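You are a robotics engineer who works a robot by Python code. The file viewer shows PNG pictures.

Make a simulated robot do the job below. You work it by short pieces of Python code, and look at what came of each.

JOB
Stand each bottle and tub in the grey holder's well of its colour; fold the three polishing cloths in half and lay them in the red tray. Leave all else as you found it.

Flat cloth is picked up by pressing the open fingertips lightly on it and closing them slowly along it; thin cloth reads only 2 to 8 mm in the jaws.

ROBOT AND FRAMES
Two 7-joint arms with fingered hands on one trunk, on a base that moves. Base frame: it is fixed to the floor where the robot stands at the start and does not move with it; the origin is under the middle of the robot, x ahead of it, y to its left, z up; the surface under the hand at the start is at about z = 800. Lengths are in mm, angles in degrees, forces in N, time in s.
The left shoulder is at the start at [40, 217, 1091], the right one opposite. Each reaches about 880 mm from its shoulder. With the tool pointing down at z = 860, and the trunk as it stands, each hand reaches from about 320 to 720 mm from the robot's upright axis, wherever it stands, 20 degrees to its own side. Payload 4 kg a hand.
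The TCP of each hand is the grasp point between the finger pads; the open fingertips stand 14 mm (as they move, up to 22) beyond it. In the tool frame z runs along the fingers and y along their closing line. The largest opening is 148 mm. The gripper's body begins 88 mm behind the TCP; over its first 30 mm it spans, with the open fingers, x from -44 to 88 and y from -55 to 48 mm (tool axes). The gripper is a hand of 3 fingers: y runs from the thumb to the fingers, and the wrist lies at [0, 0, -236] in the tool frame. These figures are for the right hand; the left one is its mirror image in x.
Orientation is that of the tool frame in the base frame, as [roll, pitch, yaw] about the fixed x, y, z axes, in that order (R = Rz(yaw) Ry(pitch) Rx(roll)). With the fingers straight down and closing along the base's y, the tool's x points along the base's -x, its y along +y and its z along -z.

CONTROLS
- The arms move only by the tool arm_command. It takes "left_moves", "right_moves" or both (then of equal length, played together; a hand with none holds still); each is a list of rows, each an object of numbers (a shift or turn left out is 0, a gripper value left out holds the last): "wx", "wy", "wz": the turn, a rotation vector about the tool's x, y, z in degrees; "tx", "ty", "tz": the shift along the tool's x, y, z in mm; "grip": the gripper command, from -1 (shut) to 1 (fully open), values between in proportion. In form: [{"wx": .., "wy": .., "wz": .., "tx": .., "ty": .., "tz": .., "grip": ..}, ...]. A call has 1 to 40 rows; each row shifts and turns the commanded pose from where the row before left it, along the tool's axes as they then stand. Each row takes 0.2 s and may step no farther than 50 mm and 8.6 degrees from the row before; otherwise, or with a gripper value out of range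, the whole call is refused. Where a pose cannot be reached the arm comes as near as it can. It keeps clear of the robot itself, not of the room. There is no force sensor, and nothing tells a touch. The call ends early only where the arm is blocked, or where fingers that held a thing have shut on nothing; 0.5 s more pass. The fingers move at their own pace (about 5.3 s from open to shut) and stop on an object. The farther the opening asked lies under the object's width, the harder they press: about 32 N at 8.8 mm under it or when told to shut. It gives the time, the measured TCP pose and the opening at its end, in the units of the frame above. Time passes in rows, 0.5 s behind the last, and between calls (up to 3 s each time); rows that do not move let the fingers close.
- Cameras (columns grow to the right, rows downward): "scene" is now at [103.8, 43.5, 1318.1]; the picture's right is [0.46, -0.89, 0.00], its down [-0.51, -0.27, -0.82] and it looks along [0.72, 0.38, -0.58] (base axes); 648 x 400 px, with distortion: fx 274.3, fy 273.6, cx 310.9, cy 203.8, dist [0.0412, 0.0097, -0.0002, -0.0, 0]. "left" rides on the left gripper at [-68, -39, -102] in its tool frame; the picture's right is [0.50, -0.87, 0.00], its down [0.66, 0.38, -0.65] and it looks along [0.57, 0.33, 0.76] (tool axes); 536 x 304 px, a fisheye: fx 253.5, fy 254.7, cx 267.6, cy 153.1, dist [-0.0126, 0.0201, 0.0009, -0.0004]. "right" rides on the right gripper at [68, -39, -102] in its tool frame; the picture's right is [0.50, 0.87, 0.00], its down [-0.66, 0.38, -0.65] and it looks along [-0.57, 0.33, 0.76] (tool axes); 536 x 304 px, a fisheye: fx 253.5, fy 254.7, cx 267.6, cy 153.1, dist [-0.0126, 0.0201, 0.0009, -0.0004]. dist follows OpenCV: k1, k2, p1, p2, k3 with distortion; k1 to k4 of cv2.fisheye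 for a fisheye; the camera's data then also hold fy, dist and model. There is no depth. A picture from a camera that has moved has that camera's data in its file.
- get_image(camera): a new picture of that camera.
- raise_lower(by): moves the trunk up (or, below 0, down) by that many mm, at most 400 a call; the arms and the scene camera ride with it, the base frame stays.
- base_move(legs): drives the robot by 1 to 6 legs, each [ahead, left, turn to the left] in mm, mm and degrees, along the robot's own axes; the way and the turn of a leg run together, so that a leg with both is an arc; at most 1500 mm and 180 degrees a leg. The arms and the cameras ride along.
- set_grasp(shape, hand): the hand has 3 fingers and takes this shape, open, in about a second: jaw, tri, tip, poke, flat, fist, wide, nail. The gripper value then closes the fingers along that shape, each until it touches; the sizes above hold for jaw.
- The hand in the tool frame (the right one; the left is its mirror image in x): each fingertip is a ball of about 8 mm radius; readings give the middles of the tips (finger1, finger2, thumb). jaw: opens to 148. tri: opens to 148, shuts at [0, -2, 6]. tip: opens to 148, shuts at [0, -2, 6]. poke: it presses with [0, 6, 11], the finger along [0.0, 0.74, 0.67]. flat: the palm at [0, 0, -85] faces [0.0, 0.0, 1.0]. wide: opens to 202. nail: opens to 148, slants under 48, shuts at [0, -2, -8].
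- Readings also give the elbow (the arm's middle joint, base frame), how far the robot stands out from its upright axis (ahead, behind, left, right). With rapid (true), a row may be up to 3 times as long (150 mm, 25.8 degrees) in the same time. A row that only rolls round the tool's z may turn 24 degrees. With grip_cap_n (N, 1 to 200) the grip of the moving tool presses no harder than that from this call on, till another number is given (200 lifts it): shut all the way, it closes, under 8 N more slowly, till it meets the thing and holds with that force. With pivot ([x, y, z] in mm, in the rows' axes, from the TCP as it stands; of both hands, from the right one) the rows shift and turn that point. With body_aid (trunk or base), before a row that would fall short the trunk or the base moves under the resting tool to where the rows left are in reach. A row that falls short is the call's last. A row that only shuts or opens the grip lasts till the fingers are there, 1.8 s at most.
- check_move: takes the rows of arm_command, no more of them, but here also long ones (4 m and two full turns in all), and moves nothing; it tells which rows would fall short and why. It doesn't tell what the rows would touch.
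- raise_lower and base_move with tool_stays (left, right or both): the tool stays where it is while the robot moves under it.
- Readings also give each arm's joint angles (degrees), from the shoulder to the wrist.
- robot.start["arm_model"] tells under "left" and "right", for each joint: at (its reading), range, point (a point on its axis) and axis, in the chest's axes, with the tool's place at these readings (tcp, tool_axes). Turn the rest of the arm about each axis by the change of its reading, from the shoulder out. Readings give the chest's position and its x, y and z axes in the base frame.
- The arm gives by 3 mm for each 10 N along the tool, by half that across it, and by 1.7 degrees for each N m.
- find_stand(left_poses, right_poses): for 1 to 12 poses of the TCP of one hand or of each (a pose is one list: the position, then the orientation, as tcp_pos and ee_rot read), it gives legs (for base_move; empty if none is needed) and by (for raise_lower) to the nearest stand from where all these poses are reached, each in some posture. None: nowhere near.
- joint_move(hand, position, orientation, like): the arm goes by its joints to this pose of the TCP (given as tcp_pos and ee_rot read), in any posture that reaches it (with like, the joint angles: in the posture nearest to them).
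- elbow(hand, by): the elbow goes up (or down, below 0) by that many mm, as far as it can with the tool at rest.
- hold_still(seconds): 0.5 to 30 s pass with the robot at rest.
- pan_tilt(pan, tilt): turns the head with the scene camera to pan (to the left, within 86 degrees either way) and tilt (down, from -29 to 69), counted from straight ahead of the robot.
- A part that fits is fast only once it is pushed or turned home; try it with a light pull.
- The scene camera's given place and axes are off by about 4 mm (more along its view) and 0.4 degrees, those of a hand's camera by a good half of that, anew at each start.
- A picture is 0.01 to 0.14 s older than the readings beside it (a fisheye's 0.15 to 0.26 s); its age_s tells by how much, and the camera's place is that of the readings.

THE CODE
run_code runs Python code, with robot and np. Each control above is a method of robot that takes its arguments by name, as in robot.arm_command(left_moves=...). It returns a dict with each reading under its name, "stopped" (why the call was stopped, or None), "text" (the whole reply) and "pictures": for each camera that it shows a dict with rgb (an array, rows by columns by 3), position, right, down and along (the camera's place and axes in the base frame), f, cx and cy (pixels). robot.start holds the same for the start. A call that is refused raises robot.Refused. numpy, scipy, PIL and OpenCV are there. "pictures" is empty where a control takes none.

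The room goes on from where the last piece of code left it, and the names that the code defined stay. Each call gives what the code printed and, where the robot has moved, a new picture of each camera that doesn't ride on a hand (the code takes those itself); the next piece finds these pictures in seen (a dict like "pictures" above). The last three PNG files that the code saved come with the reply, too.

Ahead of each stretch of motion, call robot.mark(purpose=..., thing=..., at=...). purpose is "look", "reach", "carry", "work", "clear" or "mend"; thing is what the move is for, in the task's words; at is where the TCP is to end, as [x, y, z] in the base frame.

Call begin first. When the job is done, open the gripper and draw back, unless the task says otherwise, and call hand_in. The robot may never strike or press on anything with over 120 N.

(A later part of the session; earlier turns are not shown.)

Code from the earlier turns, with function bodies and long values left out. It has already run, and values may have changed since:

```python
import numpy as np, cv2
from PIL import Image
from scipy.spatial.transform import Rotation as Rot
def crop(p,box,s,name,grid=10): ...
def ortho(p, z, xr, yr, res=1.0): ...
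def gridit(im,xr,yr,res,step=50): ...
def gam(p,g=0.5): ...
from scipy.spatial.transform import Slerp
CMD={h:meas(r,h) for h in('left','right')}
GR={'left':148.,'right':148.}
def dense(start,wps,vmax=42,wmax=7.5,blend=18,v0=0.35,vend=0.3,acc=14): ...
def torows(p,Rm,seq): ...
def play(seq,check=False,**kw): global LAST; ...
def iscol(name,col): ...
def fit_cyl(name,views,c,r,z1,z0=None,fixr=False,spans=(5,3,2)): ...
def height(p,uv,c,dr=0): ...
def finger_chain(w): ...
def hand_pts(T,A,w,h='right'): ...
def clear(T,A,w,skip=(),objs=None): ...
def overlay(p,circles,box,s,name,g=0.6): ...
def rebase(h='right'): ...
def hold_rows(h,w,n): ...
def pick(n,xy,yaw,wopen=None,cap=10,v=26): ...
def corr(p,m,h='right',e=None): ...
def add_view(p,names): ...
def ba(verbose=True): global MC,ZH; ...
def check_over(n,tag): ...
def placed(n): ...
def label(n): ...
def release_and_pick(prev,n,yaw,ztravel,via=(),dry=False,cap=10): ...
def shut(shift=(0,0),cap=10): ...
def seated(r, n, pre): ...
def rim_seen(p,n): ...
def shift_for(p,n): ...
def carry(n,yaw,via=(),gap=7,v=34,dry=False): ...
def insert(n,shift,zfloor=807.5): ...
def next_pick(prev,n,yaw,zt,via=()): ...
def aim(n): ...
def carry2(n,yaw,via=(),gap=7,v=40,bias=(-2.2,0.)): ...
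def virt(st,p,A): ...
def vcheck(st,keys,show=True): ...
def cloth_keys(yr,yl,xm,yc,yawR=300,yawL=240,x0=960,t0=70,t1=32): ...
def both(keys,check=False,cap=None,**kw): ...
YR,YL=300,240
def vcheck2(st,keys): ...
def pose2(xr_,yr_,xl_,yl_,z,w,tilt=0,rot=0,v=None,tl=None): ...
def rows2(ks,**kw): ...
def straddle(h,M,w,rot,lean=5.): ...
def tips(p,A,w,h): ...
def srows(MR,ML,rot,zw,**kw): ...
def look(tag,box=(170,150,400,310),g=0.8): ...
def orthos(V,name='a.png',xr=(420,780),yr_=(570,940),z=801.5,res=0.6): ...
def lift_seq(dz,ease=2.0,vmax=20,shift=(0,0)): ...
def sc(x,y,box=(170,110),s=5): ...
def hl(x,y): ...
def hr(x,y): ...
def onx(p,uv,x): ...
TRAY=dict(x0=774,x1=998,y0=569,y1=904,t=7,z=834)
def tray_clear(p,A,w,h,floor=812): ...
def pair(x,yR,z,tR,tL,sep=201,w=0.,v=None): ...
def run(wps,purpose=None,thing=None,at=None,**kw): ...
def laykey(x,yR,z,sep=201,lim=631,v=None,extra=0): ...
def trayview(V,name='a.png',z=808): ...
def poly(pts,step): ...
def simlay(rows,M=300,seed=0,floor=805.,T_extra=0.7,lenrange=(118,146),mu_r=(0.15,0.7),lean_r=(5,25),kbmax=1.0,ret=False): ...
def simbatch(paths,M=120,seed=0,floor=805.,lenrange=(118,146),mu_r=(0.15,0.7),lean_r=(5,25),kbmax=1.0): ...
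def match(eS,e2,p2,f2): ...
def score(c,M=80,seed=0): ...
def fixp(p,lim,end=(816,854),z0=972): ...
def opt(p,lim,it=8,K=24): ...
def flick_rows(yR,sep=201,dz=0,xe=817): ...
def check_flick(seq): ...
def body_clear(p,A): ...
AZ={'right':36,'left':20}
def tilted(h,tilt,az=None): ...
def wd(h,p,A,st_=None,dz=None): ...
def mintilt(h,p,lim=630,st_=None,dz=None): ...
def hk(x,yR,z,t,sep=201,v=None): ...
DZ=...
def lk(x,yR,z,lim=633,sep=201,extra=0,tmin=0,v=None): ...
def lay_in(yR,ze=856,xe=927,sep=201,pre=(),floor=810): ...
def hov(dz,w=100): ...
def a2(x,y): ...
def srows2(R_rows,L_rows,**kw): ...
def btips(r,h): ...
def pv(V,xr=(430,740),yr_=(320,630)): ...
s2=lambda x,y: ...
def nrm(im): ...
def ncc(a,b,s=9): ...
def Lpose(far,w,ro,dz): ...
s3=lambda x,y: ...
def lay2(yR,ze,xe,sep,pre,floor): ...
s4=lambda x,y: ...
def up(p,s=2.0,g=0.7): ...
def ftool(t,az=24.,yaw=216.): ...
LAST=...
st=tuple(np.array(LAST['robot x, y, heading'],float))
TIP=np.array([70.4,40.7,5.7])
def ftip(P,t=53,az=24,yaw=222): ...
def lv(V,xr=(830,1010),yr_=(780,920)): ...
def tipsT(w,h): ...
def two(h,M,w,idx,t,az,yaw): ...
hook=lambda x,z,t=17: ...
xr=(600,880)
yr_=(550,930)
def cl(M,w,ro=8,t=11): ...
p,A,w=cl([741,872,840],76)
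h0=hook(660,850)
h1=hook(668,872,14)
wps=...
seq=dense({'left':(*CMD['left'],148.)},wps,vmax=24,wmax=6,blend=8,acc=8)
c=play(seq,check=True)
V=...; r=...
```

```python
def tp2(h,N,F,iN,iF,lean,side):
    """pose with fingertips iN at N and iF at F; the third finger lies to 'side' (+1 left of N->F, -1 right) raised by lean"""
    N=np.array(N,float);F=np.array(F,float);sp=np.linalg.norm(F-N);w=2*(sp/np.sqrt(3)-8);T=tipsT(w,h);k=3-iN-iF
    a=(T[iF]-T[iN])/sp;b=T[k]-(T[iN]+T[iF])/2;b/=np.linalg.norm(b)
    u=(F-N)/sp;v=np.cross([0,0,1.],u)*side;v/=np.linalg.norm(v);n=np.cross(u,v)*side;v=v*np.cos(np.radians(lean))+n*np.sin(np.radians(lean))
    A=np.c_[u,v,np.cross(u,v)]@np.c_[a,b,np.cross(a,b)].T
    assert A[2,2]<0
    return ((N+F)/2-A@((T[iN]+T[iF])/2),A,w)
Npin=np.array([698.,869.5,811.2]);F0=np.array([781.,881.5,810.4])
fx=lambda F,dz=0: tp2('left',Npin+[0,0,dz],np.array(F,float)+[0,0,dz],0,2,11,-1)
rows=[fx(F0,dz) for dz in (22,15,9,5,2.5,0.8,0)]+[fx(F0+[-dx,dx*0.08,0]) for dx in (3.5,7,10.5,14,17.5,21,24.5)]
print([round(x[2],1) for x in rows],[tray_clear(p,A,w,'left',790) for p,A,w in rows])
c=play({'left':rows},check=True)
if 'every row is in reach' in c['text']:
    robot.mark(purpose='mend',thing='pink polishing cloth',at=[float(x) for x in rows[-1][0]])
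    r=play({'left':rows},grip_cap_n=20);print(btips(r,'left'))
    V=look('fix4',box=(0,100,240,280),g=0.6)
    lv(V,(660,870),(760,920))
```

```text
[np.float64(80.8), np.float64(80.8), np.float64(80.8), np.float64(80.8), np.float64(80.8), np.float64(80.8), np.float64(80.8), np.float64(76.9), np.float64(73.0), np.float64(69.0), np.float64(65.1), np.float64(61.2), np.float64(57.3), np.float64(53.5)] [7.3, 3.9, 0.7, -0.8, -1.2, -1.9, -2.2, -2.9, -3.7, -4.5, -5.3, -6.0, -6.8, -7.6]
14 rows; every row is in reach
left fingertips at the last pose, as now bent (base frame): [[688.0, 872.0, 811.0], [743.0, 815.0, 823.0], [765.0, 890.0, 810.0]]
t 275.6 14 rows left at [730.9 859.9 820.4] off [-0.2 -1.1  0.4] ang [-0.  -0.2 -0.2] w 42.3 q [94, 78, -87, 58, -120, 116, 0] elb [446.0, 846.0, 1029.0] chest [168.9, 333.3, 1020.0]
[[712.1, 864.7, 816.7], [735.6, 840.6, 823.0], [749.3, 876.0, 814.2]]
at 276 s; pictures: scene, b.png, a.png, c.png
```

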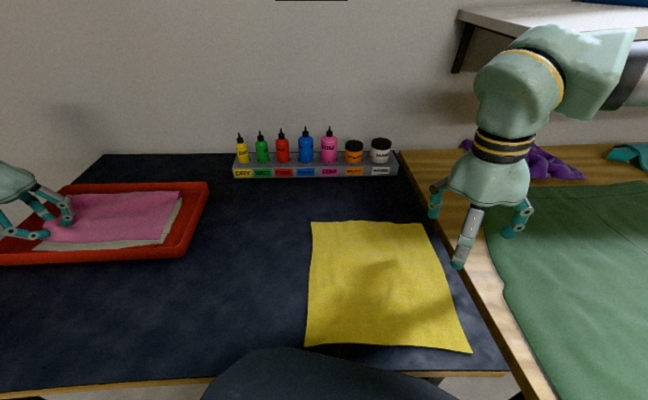

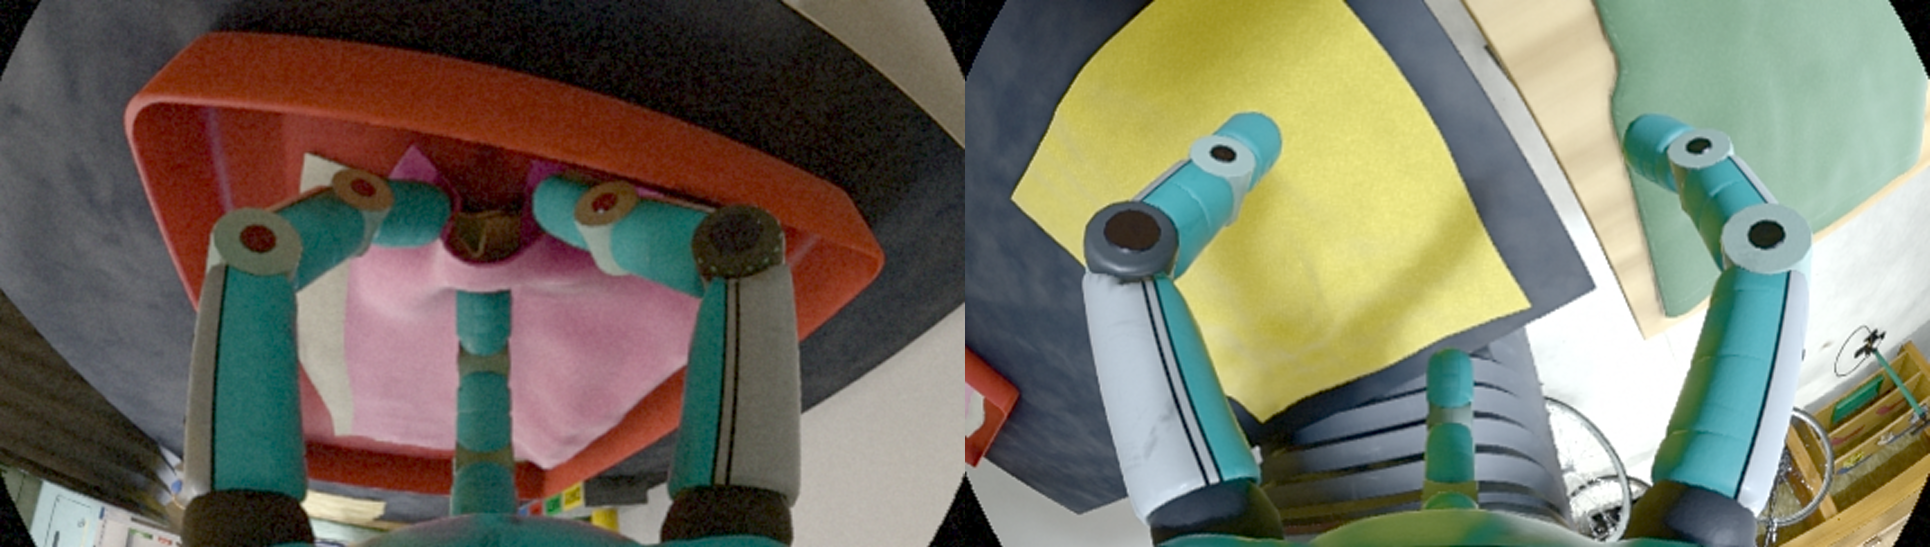

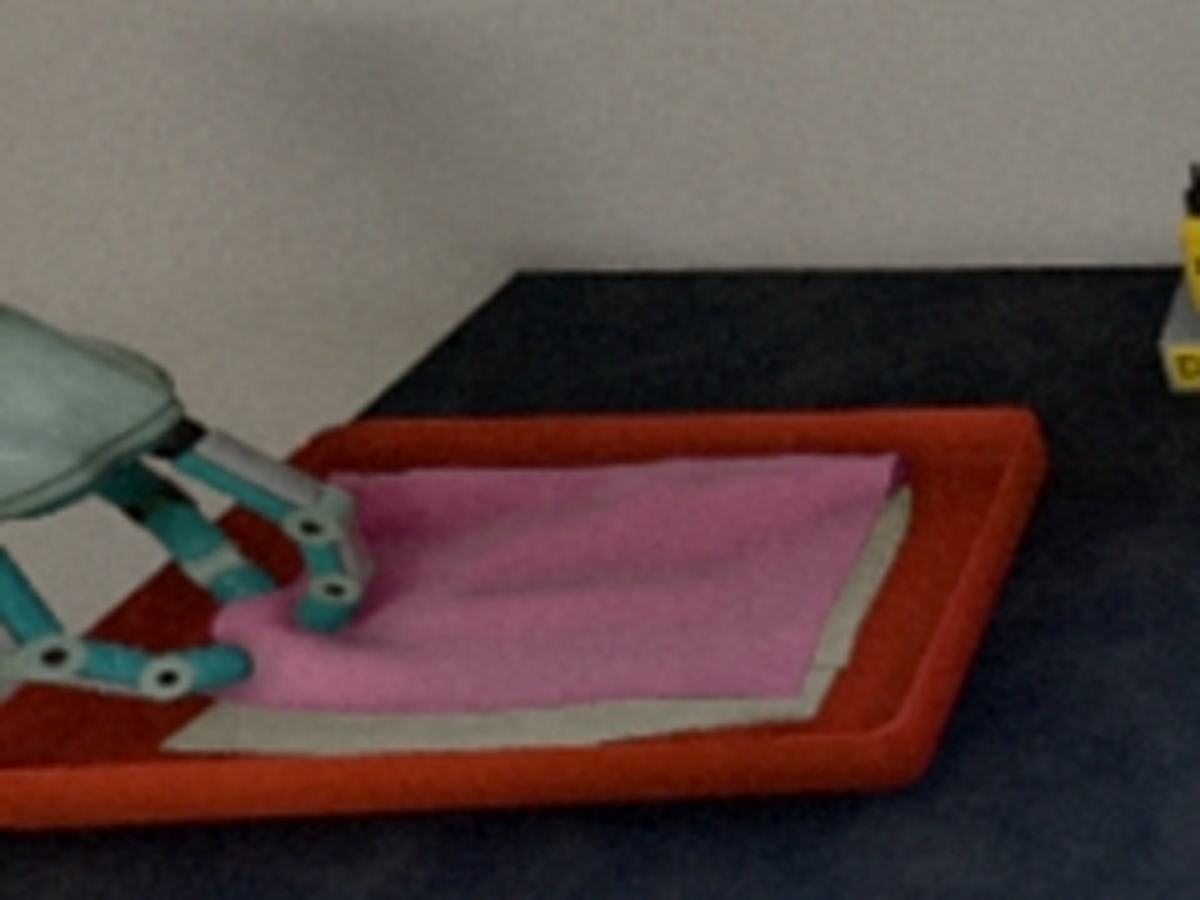

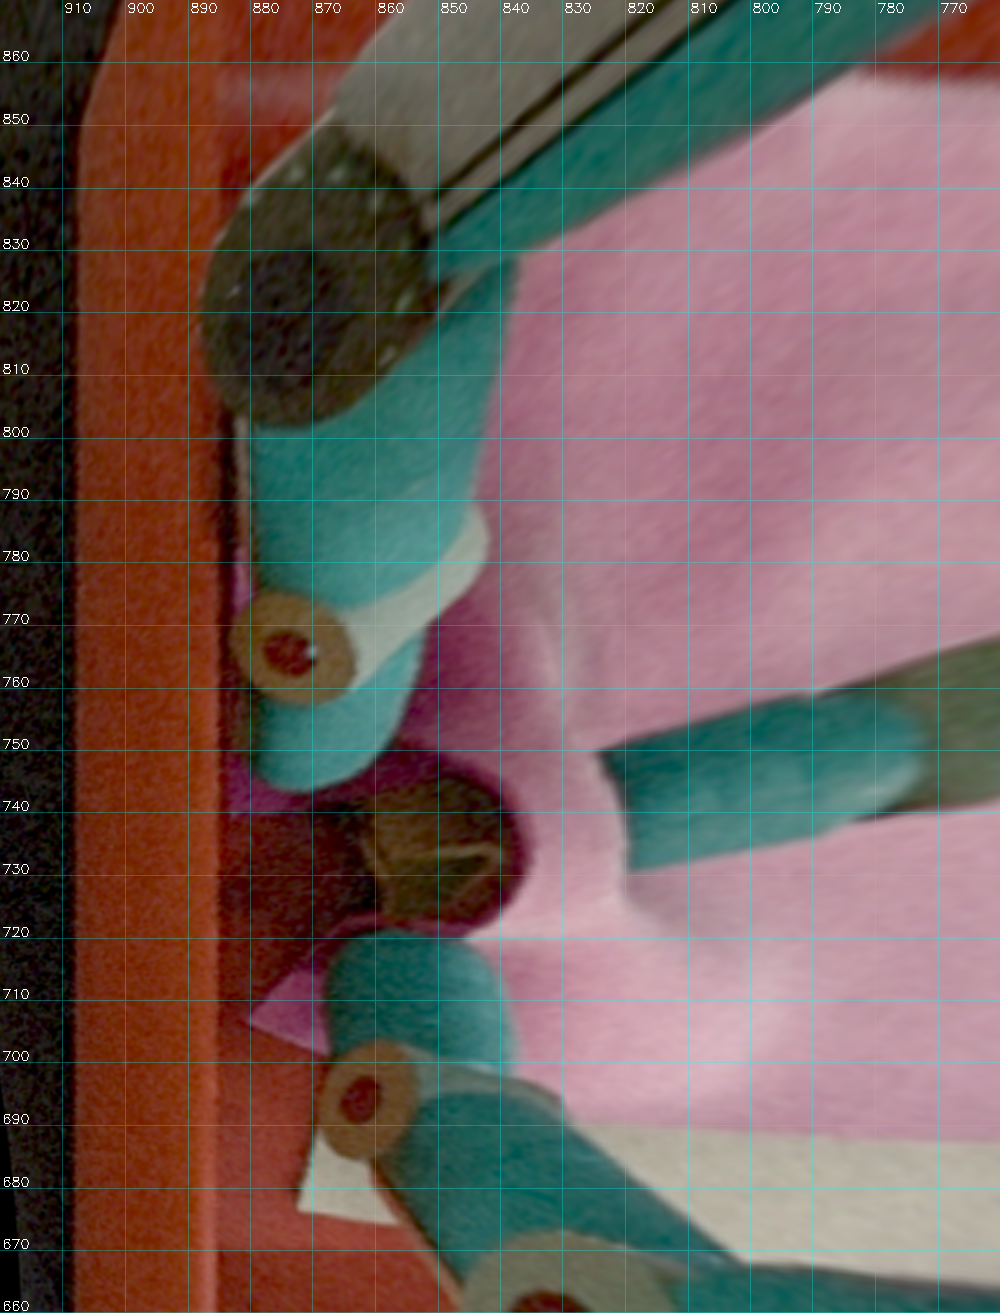

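```python
import inspect
print(YR,YL,AZ,DZ,TIP,st)
V=look('c0')
```

```text
300 240 {'right': 36, 'left': 20} -69.89999999999998 [70.4 40.7  5.7] (np.float64(164.0), np.float64(330.2), np.float64(-14.3))
at 276 s; pictures: b.png, a.png
```

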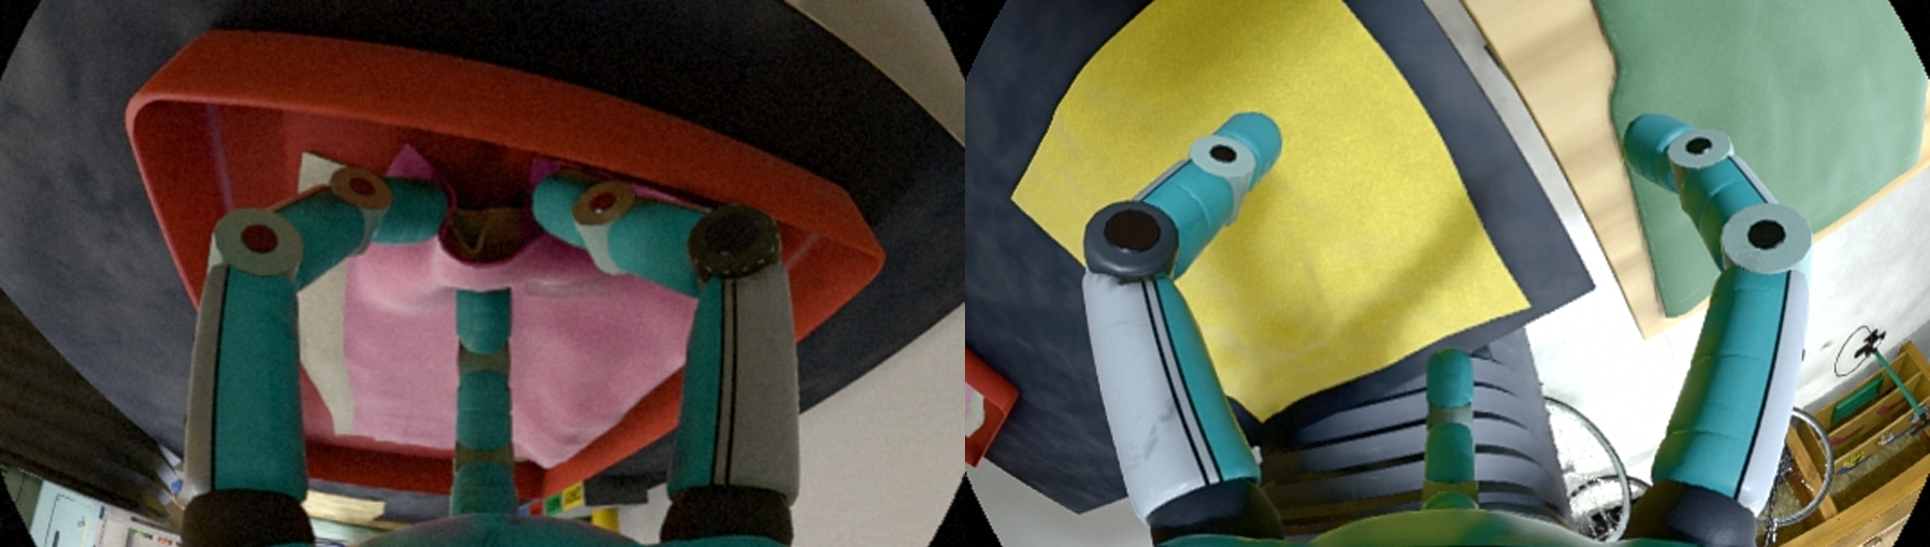

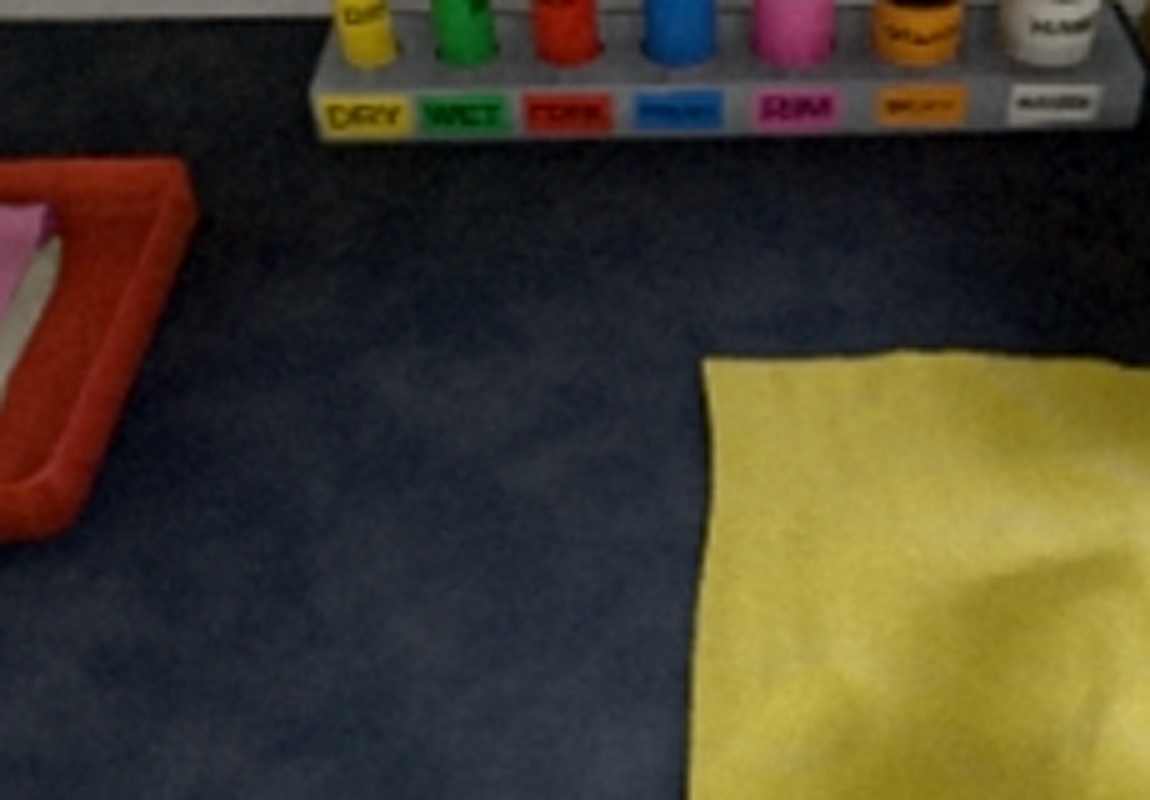

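```python
Image.fromarray(cv2.resize(gam(V[0],0.8)['rgb'],None,fx=2.5,fy=2.5,interpolation=cv2.INTER_CUBIC)).save('a.png')
crop(gam(V[1],0.55),(130,50,420,270),5,'b.png',20)
print(btips(LAST,'left'),LAST['left_grip_width'])
```

```text
[[712.1, 864.7, 816.7], [735.6, 840.6, 823.0], [749.3, 876.0, 814.2]] 42.3
at 276 s; pictures: a.png, b.png
```

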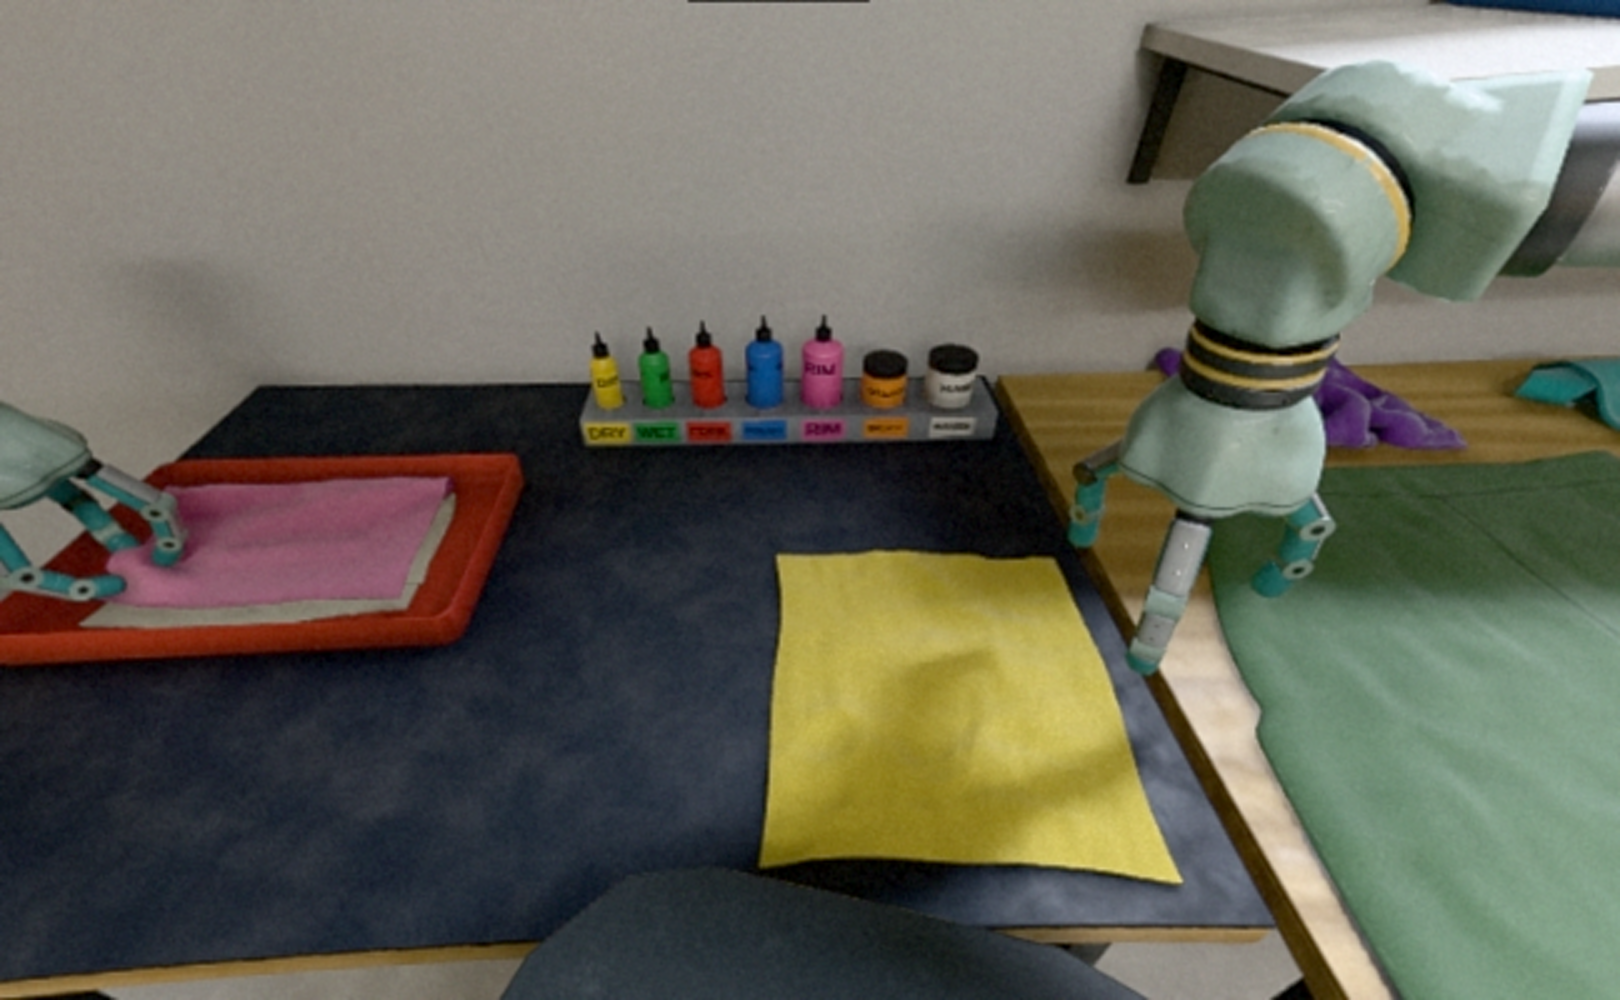

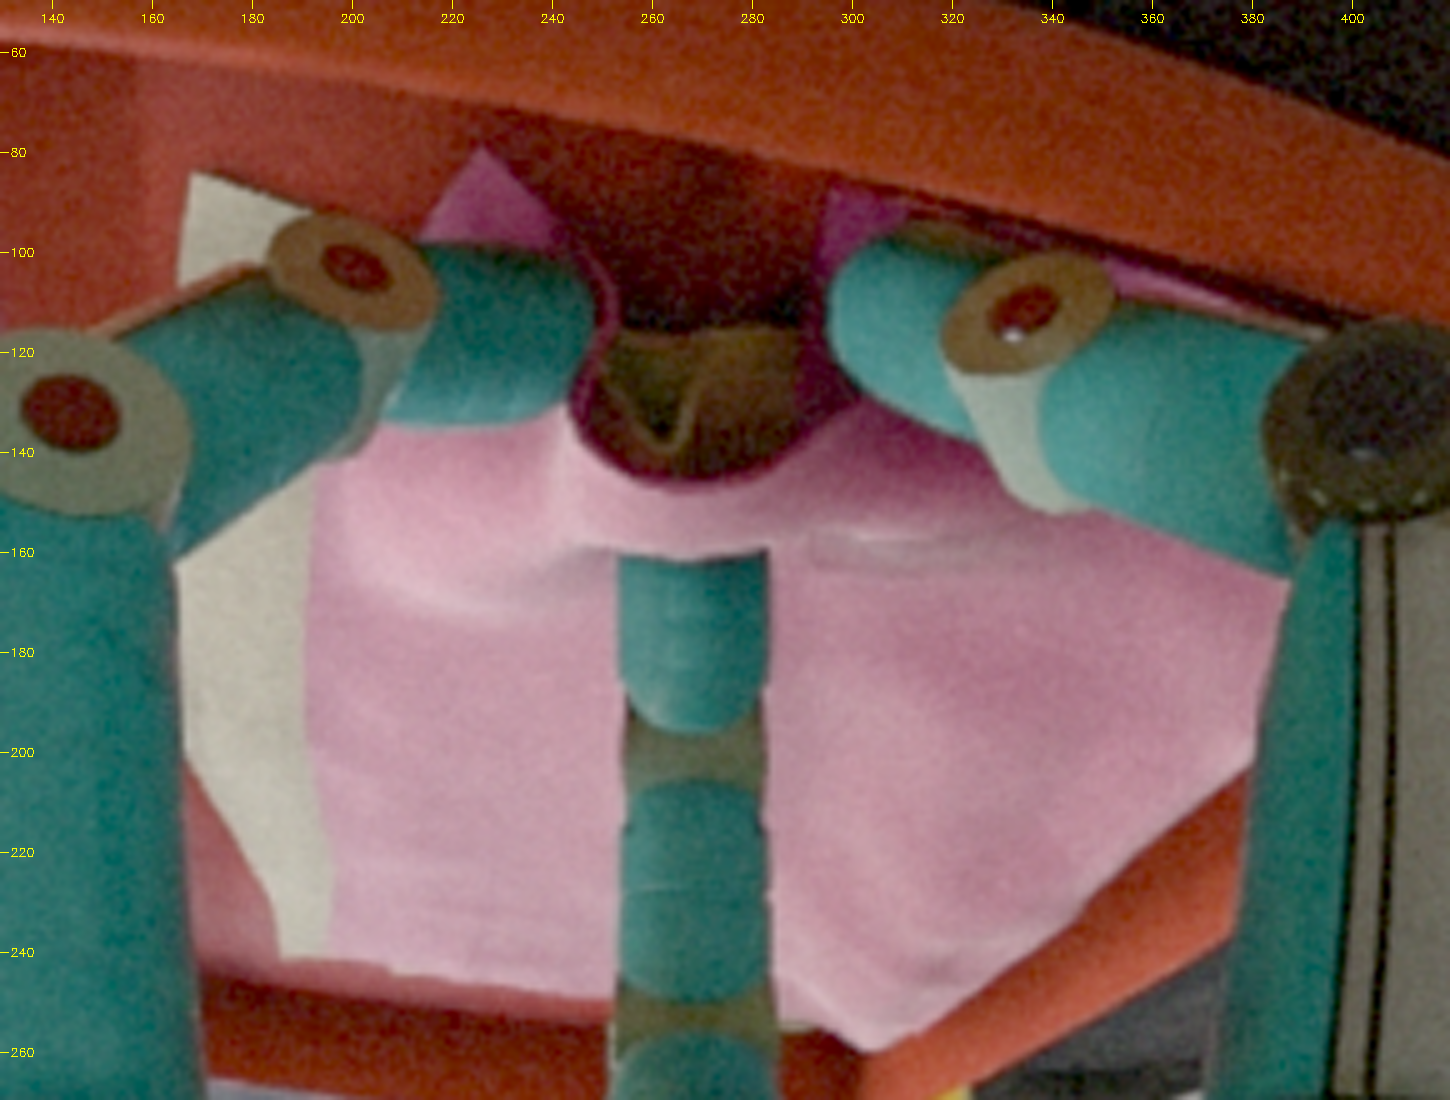

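```python
xr=(630,880);yr_=(560,920)
im=np.vstack([gridit(ortho(gam(p,g),810,xr,yr_,0.3),xr,yr_,0.3,25) for p,g in ((V[0],0.8),(V[1],0.6))]);Image.fromarray(im).save('c.png')
```

```text
at 276 s; pictures: c.png
```

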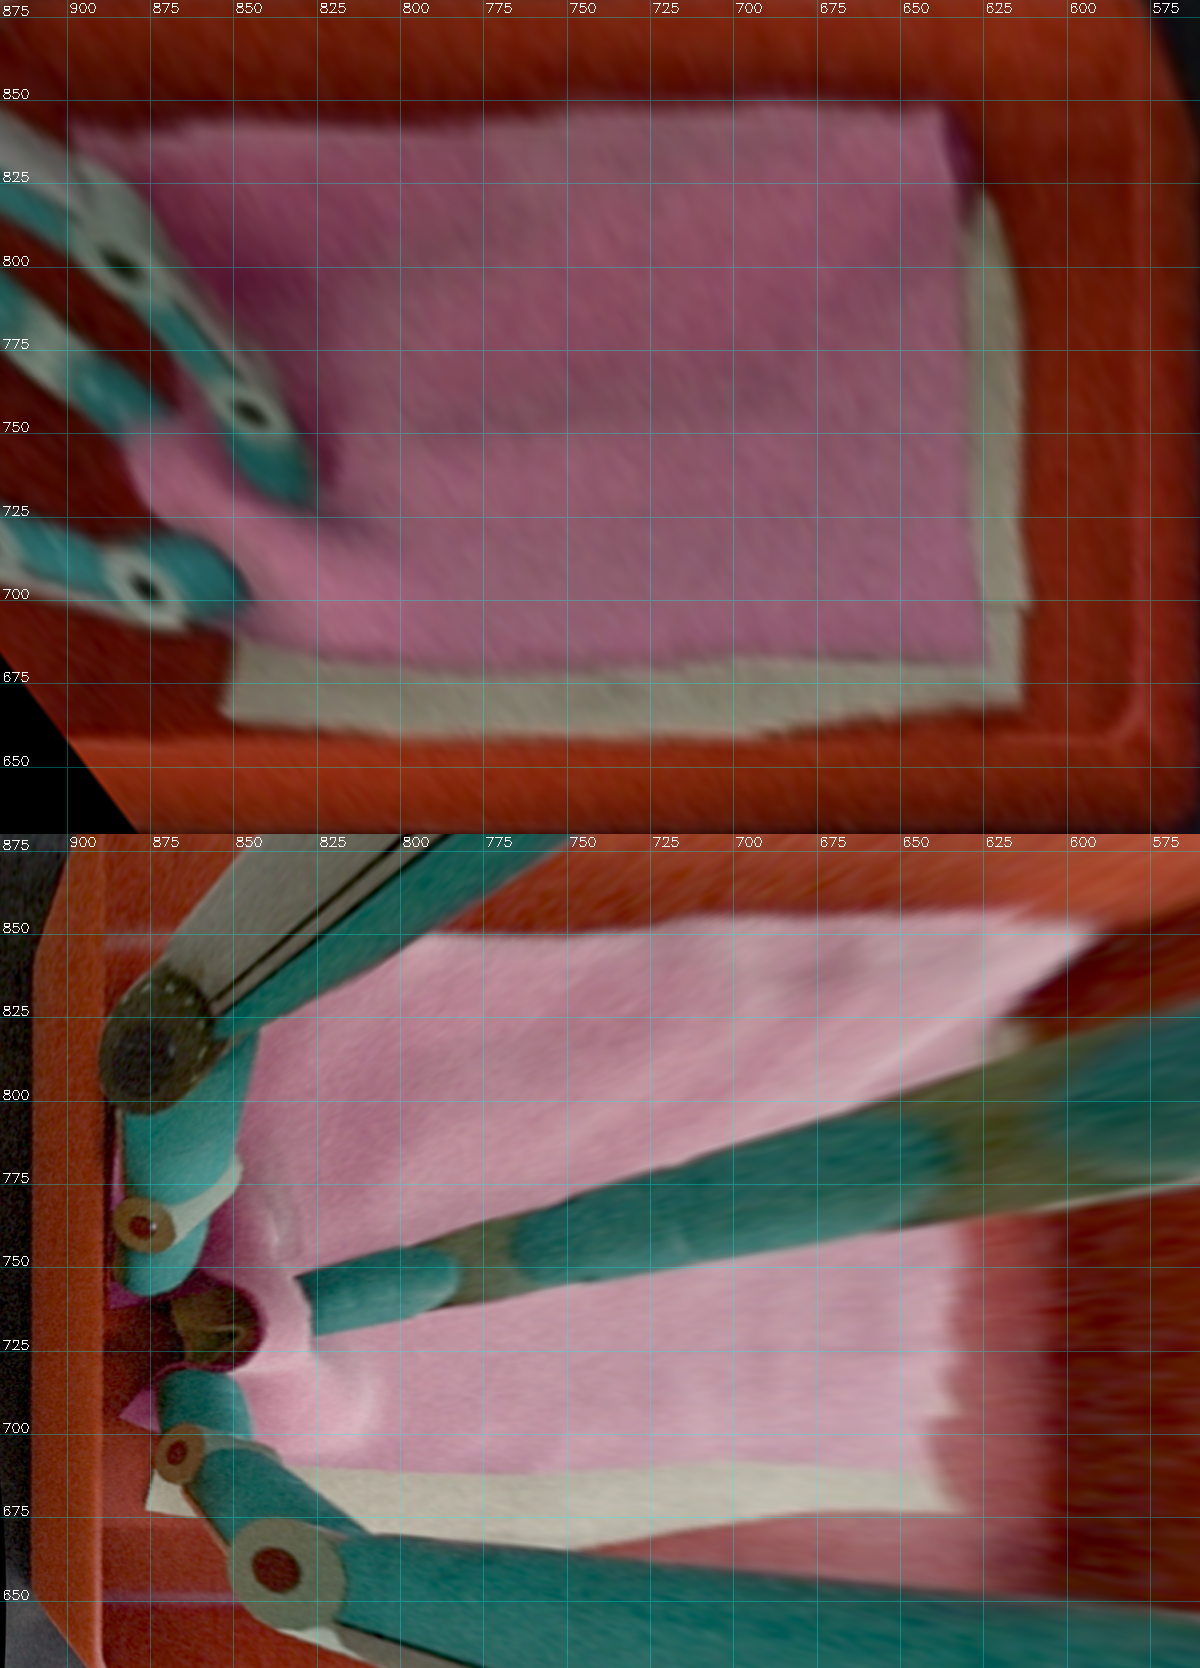

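```python
crop(gam(V[0],0.7),(140,175,215,260),12,'a.png',10)
print(finger_chain(42).round(0), finger_chain(148).round(0))
N0=np.array([712.1,864.7,816.7])
for F,lean,N in (((749.3,876,814.2),11,N0),((755,874,826),11,N0),((765,872,830),11,N0),((775,870,832),14,N0+[3,0,0]),((775,868,842),14,N0+[3,-2,10])):
    p,A,w=tp2('left',N,F,0,2,lean,-1)
    X,rad=hand_pts(p,A,w,'left')
    print(p.round(0),round(w),tips(p,A,w,'left').tolist(),tray_clear(p,A,w,'left',700),int(wd('left',p,A)), (X[:,2]-rad).min().round(0))
```

```text
[[ 36. -90.]
 [ 61. -43.]
 [ 46. -13.]
 [ 29.   6.]] [[ 36. -90.]
 [ 67. -49.]
 [ 78. -19.]
 [ 82.   6.]]
[734. 861. 823.] 29 [[712.1, 864.7, 816.7], [740.7, 838.8, 821.9], [749.3, 876.0, 814.2]] -4.7 611 804.0
[734. 858. 830.] 36 [[712.1, 864.7, 816.7], [740.1, 831.7, 828.6], [755.0, 874.0, 826.0]] 8.2 556 806.0
[738. 854. 832.] 48 [[712.1, 864.7, 816.7], [742.8, 821.7, 832.2], [765.0, 872.0, 830.0]] 13.7 555 806.0
[744. 851. 834.] 56 [[715.1, 864.7, 816.7], [746.5, 815.1, 836.9], [775.0, 870.0, 832.0]] 13.1 567 806.0
[744. 849. 844.] 56 [[715.1, 862.7, 826.7], [746.5, 813.1, 846.9], [775.0, 868.0, 842.0]] 19.2 567 816.0
at 276 s; pictures: a.png
```

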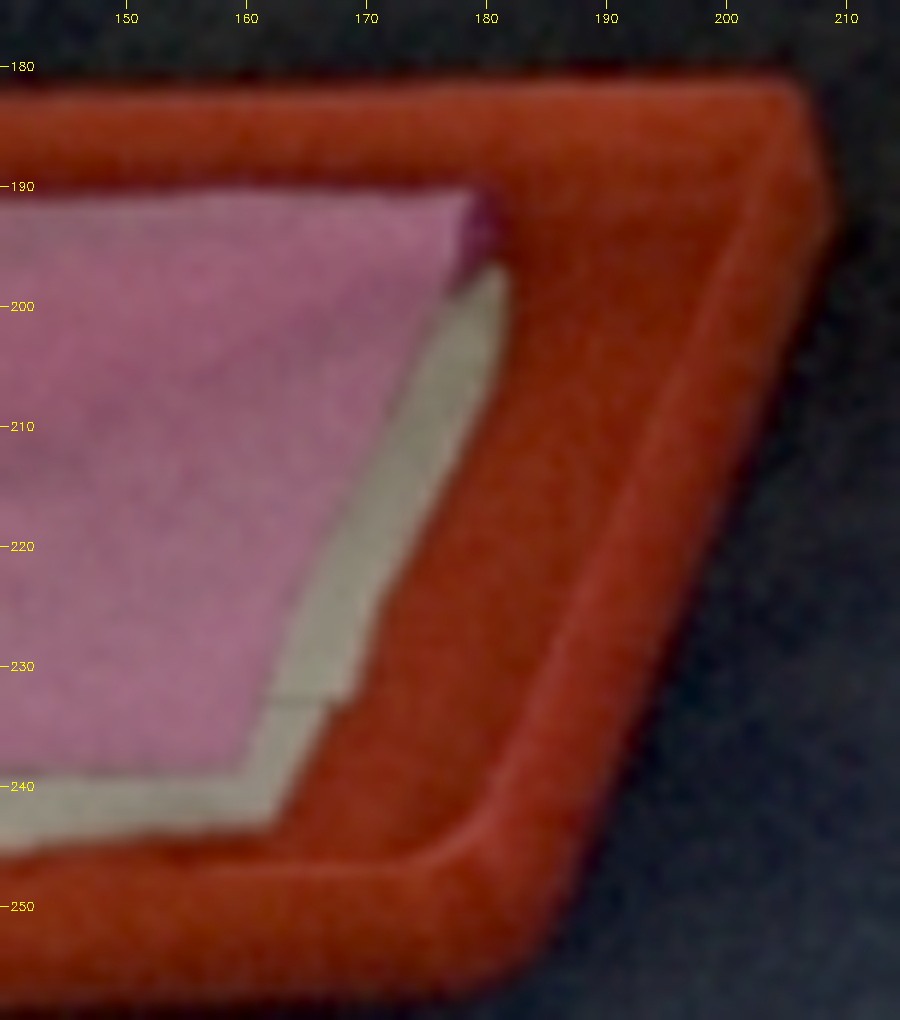

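```python
r=V[1]['read']
for k in r:
    if 'left' in k: print(k,r[k], LAST.get(k))
print(btips(r,'left'))
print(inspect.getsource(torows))
```

```text
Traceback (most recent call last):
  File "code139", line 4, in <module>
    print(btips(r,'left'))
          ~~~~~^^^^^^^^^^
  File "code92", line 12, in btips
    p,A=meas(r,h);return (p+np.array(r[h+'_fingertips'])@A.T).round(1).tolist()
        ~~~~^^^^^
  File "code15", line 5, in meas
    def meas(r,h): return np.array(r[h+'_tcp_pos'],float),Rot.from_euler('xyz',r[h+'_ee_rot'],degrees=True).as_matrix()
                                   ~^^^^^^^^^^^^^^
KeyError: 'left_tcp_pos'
at 276 s; pictures: none, as the robot has not moved
```

```python
P1=tp2('left',[711,865,817],[761,874,826],0,2,11,-1);P2=tp2('left',[714,864,817.5],[778,870,834],0,2,16,-1)
seq=dense({'left':(*CMD['left'],42.)},[{'left':P1,'v':14},{'left':P2,'v':14}],vmax=14,wmax=4,blend=3,acc=4)
print(len(seq['left']),min(tray_clear(p,A,w,'left',700) for p,A,w in seq['left']),[round(w) for _,_,w in seq['left']])
robot.mark(purpose='mend',thing='pink polishing cloth',at=P2[0].round().tolist())
r=play(seq);print(btips(r,'left'))
V=look('c1',box=(0,160,230,280))
```

```text
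8 -3.6 [42, 43, 43, 44, 50, 55, 59, 61]
t 278.2 8 rows left at [745.2 849.4 836.9] off [ 0.4 -0.7  0.4] ang [ 0.1 -0.  -0.1] w 59.8 q [90, 85, -82, 69, -108, 99, 1] elb [404.0, 868.0, 1025.0] chest [168.6, 333.2, 1020.0]
[[714.3, 864.1, 817.9], [747.4, 811.4, 840.7], [778.5, 869.6, 834.8]]
at 278 s; pictures: scene, b.png, a.png
```

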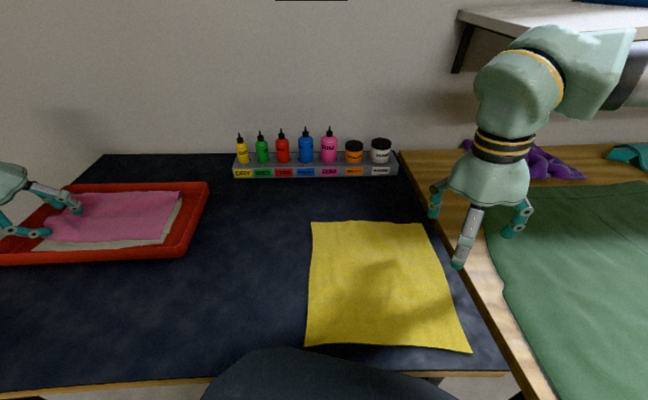

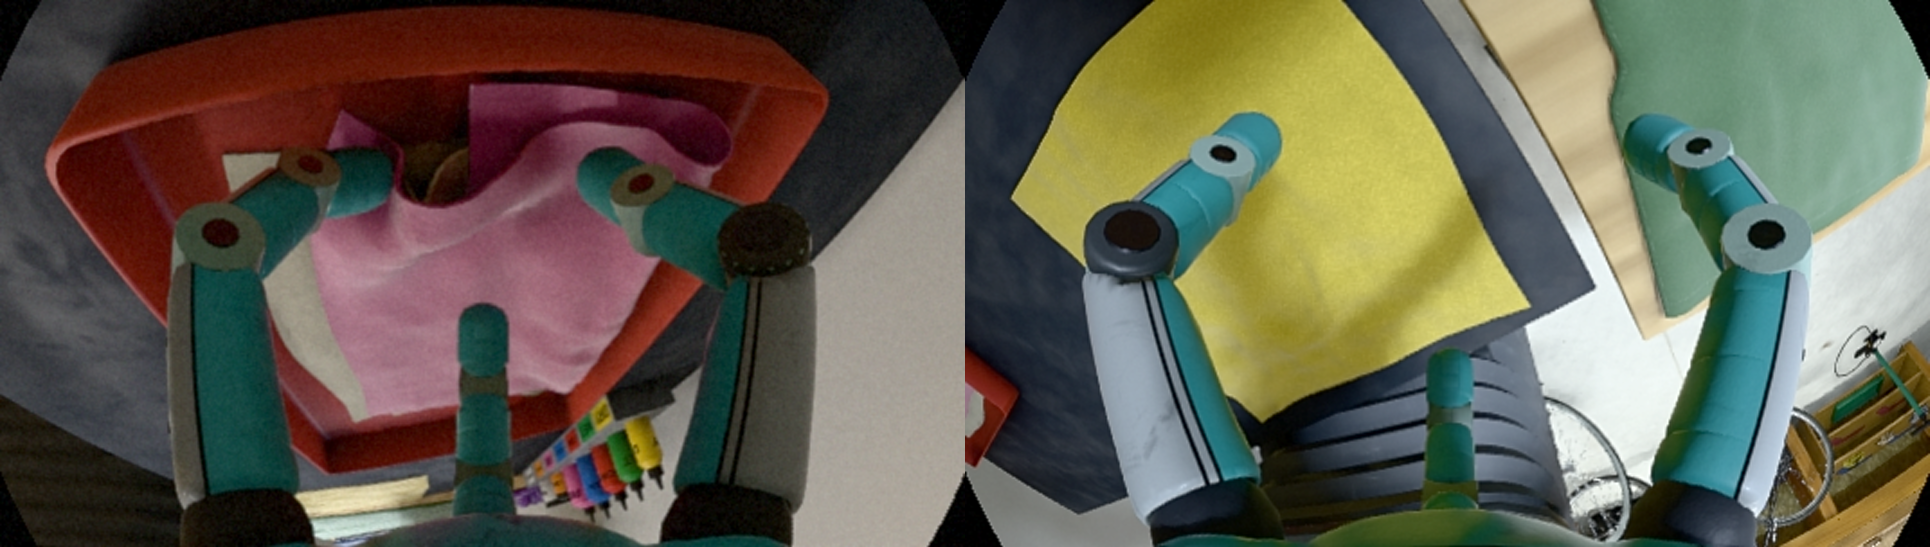

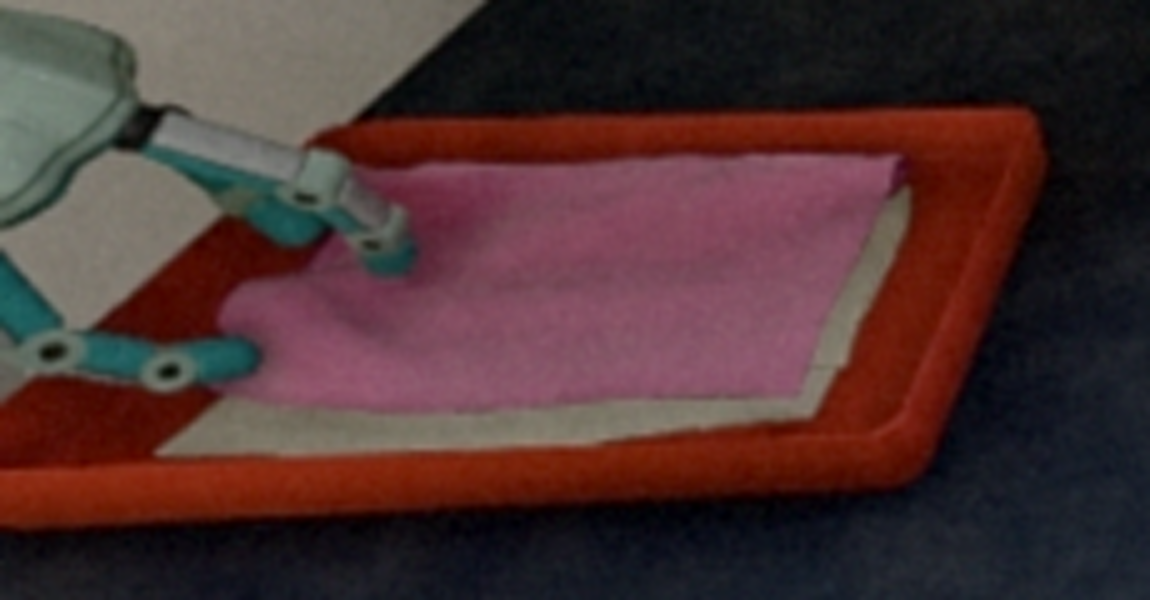

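```python
crop(gam(V[1],0.5),(110,30,420,170),5,'b.png',20)
xr=(630,880);yr_=(700,920)
Image.fromarray(gridit(ortho(gam(V[1],0.55),806,xr,yr_,0.22),xr,yr_,0.22,10)).save('c.png')
print(V[1]['position'])
```

```text
[716.7 951.  910.1]
at 278 s; pictures: b.png, c.png
```

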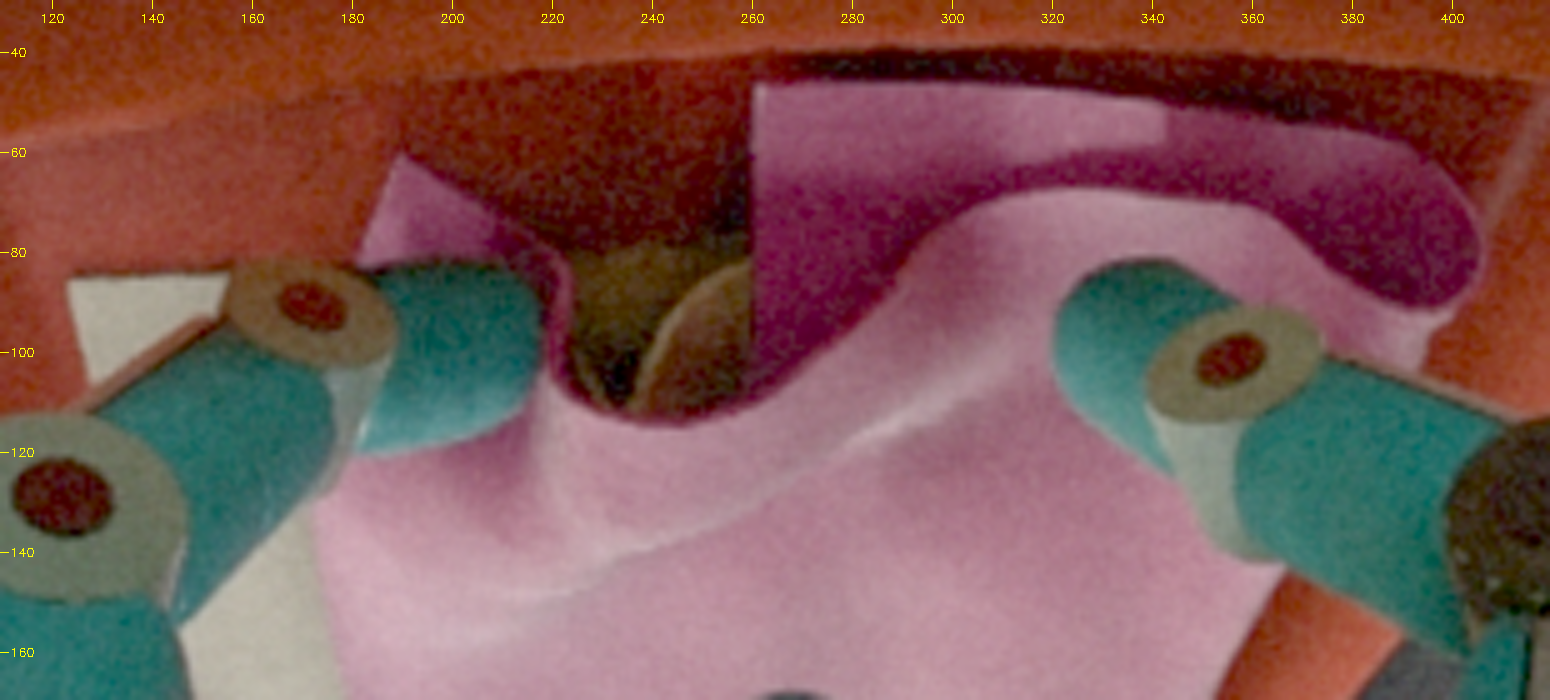

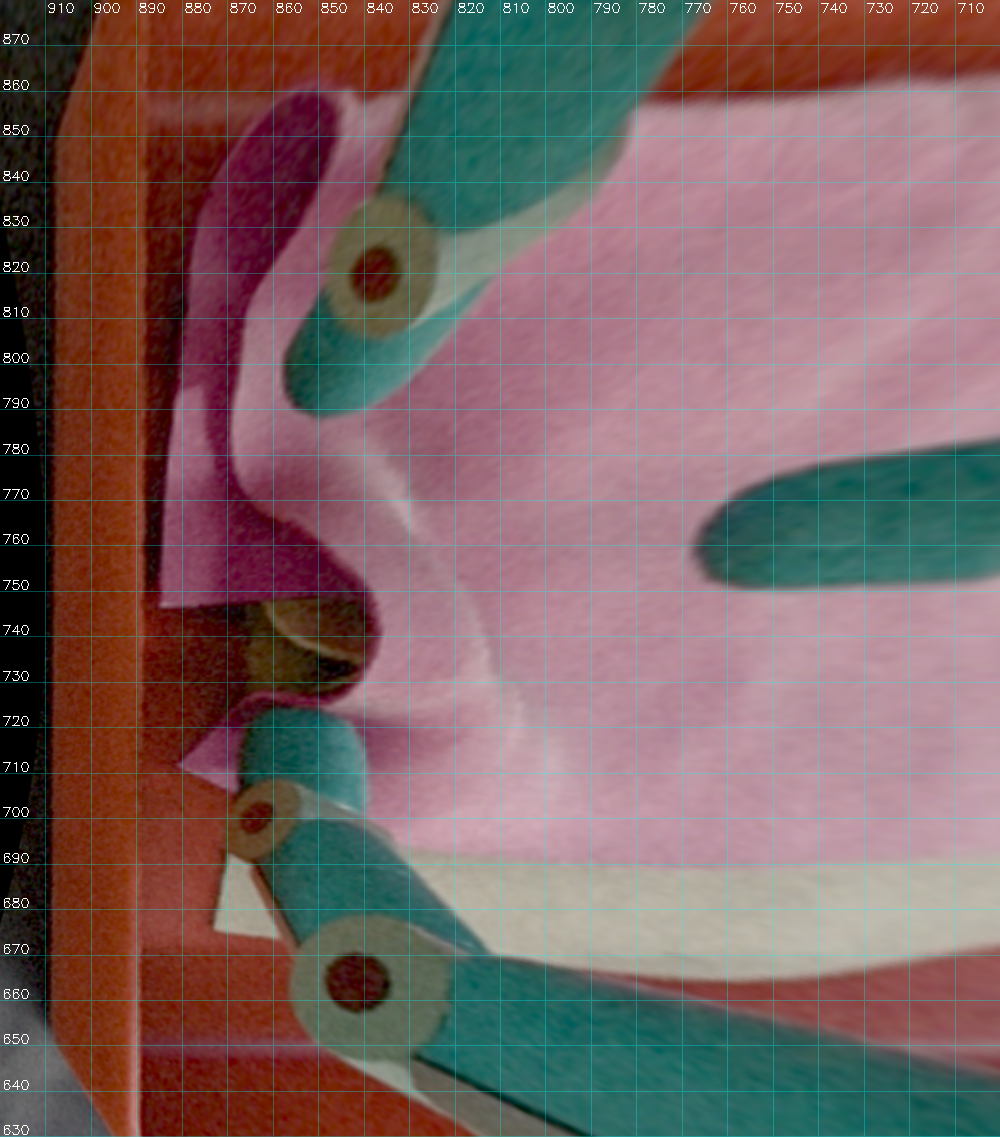

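```python
def interp(a,b,n,w0=None,w1=None):
    s=Slerp([0,1],Rot.from_matrix([a[1],b[1]]));w0=a[2] if w0 is None else w0;w1=b[2] if w1 is None else w1
    return [(a[0]+(b[0]-a[0])*t,s(t).as_matrix(),float(w0+(w1-w0)*t)) for t in np.linspace(0,1,n+1)[1:]]
P0=(*CMD['left'],GR['left'])
W1=tp2('left',[715,863,818],[753,847,829],0,2,14,-1)
W2=tp2('left',[722,860,824],[743,851,829],0,2,10,-1)
seq={'left':interp(P0,W1,5)+interp(W1,W2,5)+[(W2[0],W2[1],0.)]*1}
for p,A,w in seq['left']: print(p.round(0),round(w),tips(p,A,w,'left').round(0).tolist(),tray_clear(p,A,w,'left',700),int(wd('left',p,A)))
c=play(seq,check=True)
```

```text
[741. 849. 836.] 55 [[714.0, 865.0, 818.0], [740.0, 813.0, 839.0], [774.0, 865.0, 833.0]] 9.9 575
[738. 849. 835.] 50 [[715.0, 865.0, 818.0], [734.0, 816.0, 837.0], [769.0, 860.0, 832.0]] 6.7 579
[735. 848. 834.] 44 [[715.0, 865.0, 818.0], [728.0, 818.0, 836.0], [764.0, 855.0, 831.0]] 4.1 582
[731. 847. 833.] 39 [[715.0, 864.0, 818.0], [723.0, 820.0, 834.0], [759.0, 851.0, 830.0]] 2.1 586
[728. 846. 832.] 33 [[715.0, 863.0, 818.0], [718.0, 823.0, 832.0], [753.0, 847.0, 829.0]] 0.8 589
[728. 847. 832.] 29 [[716.0, 862.0, 819.0], [719.0, 826.0, 832.0], [751.0, 848.0, 829.0]] 1.9 588
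[728. 848. 833.] 24 [[718.0, 862.0, 821.0], [720.0, 829.0, 831.0], [749.0, 849.0, 829.0]] 3.0 587
[728. 849. 833.] 20 [[719.0, 861.0, 822.0], [722.0, 832.0, 831.0], [747.0, 849.0, 829.0]] 4.1 586
[729. 850. 833.] 15 [[721.0, 861.0, 823.0], [723.0, 834.0, 830.0], [745.0, 850.0, 829.0]] 5.2 584
[729. 851. 833.] 11 [[722.0, 860.0, 824.0], [724.0, 838.0, 830.0], [743.0, 851.0, 829.0]] 6.3 583
[729. 851. 833.] 0 [[725.0, 856.0, 826.0], [726.0, 842.0, 829.0], [738.0, 850.0, 828.0]] 8.1 583
11 rows; every row is in reach
left fingertips at the last pose, as now bent (base frame): [[709.0, 878.0, 818.0], [714.0, 815.0, 835.0], [768.0, 853.0, 832.0]]
at 278 s; pictures: scene
```

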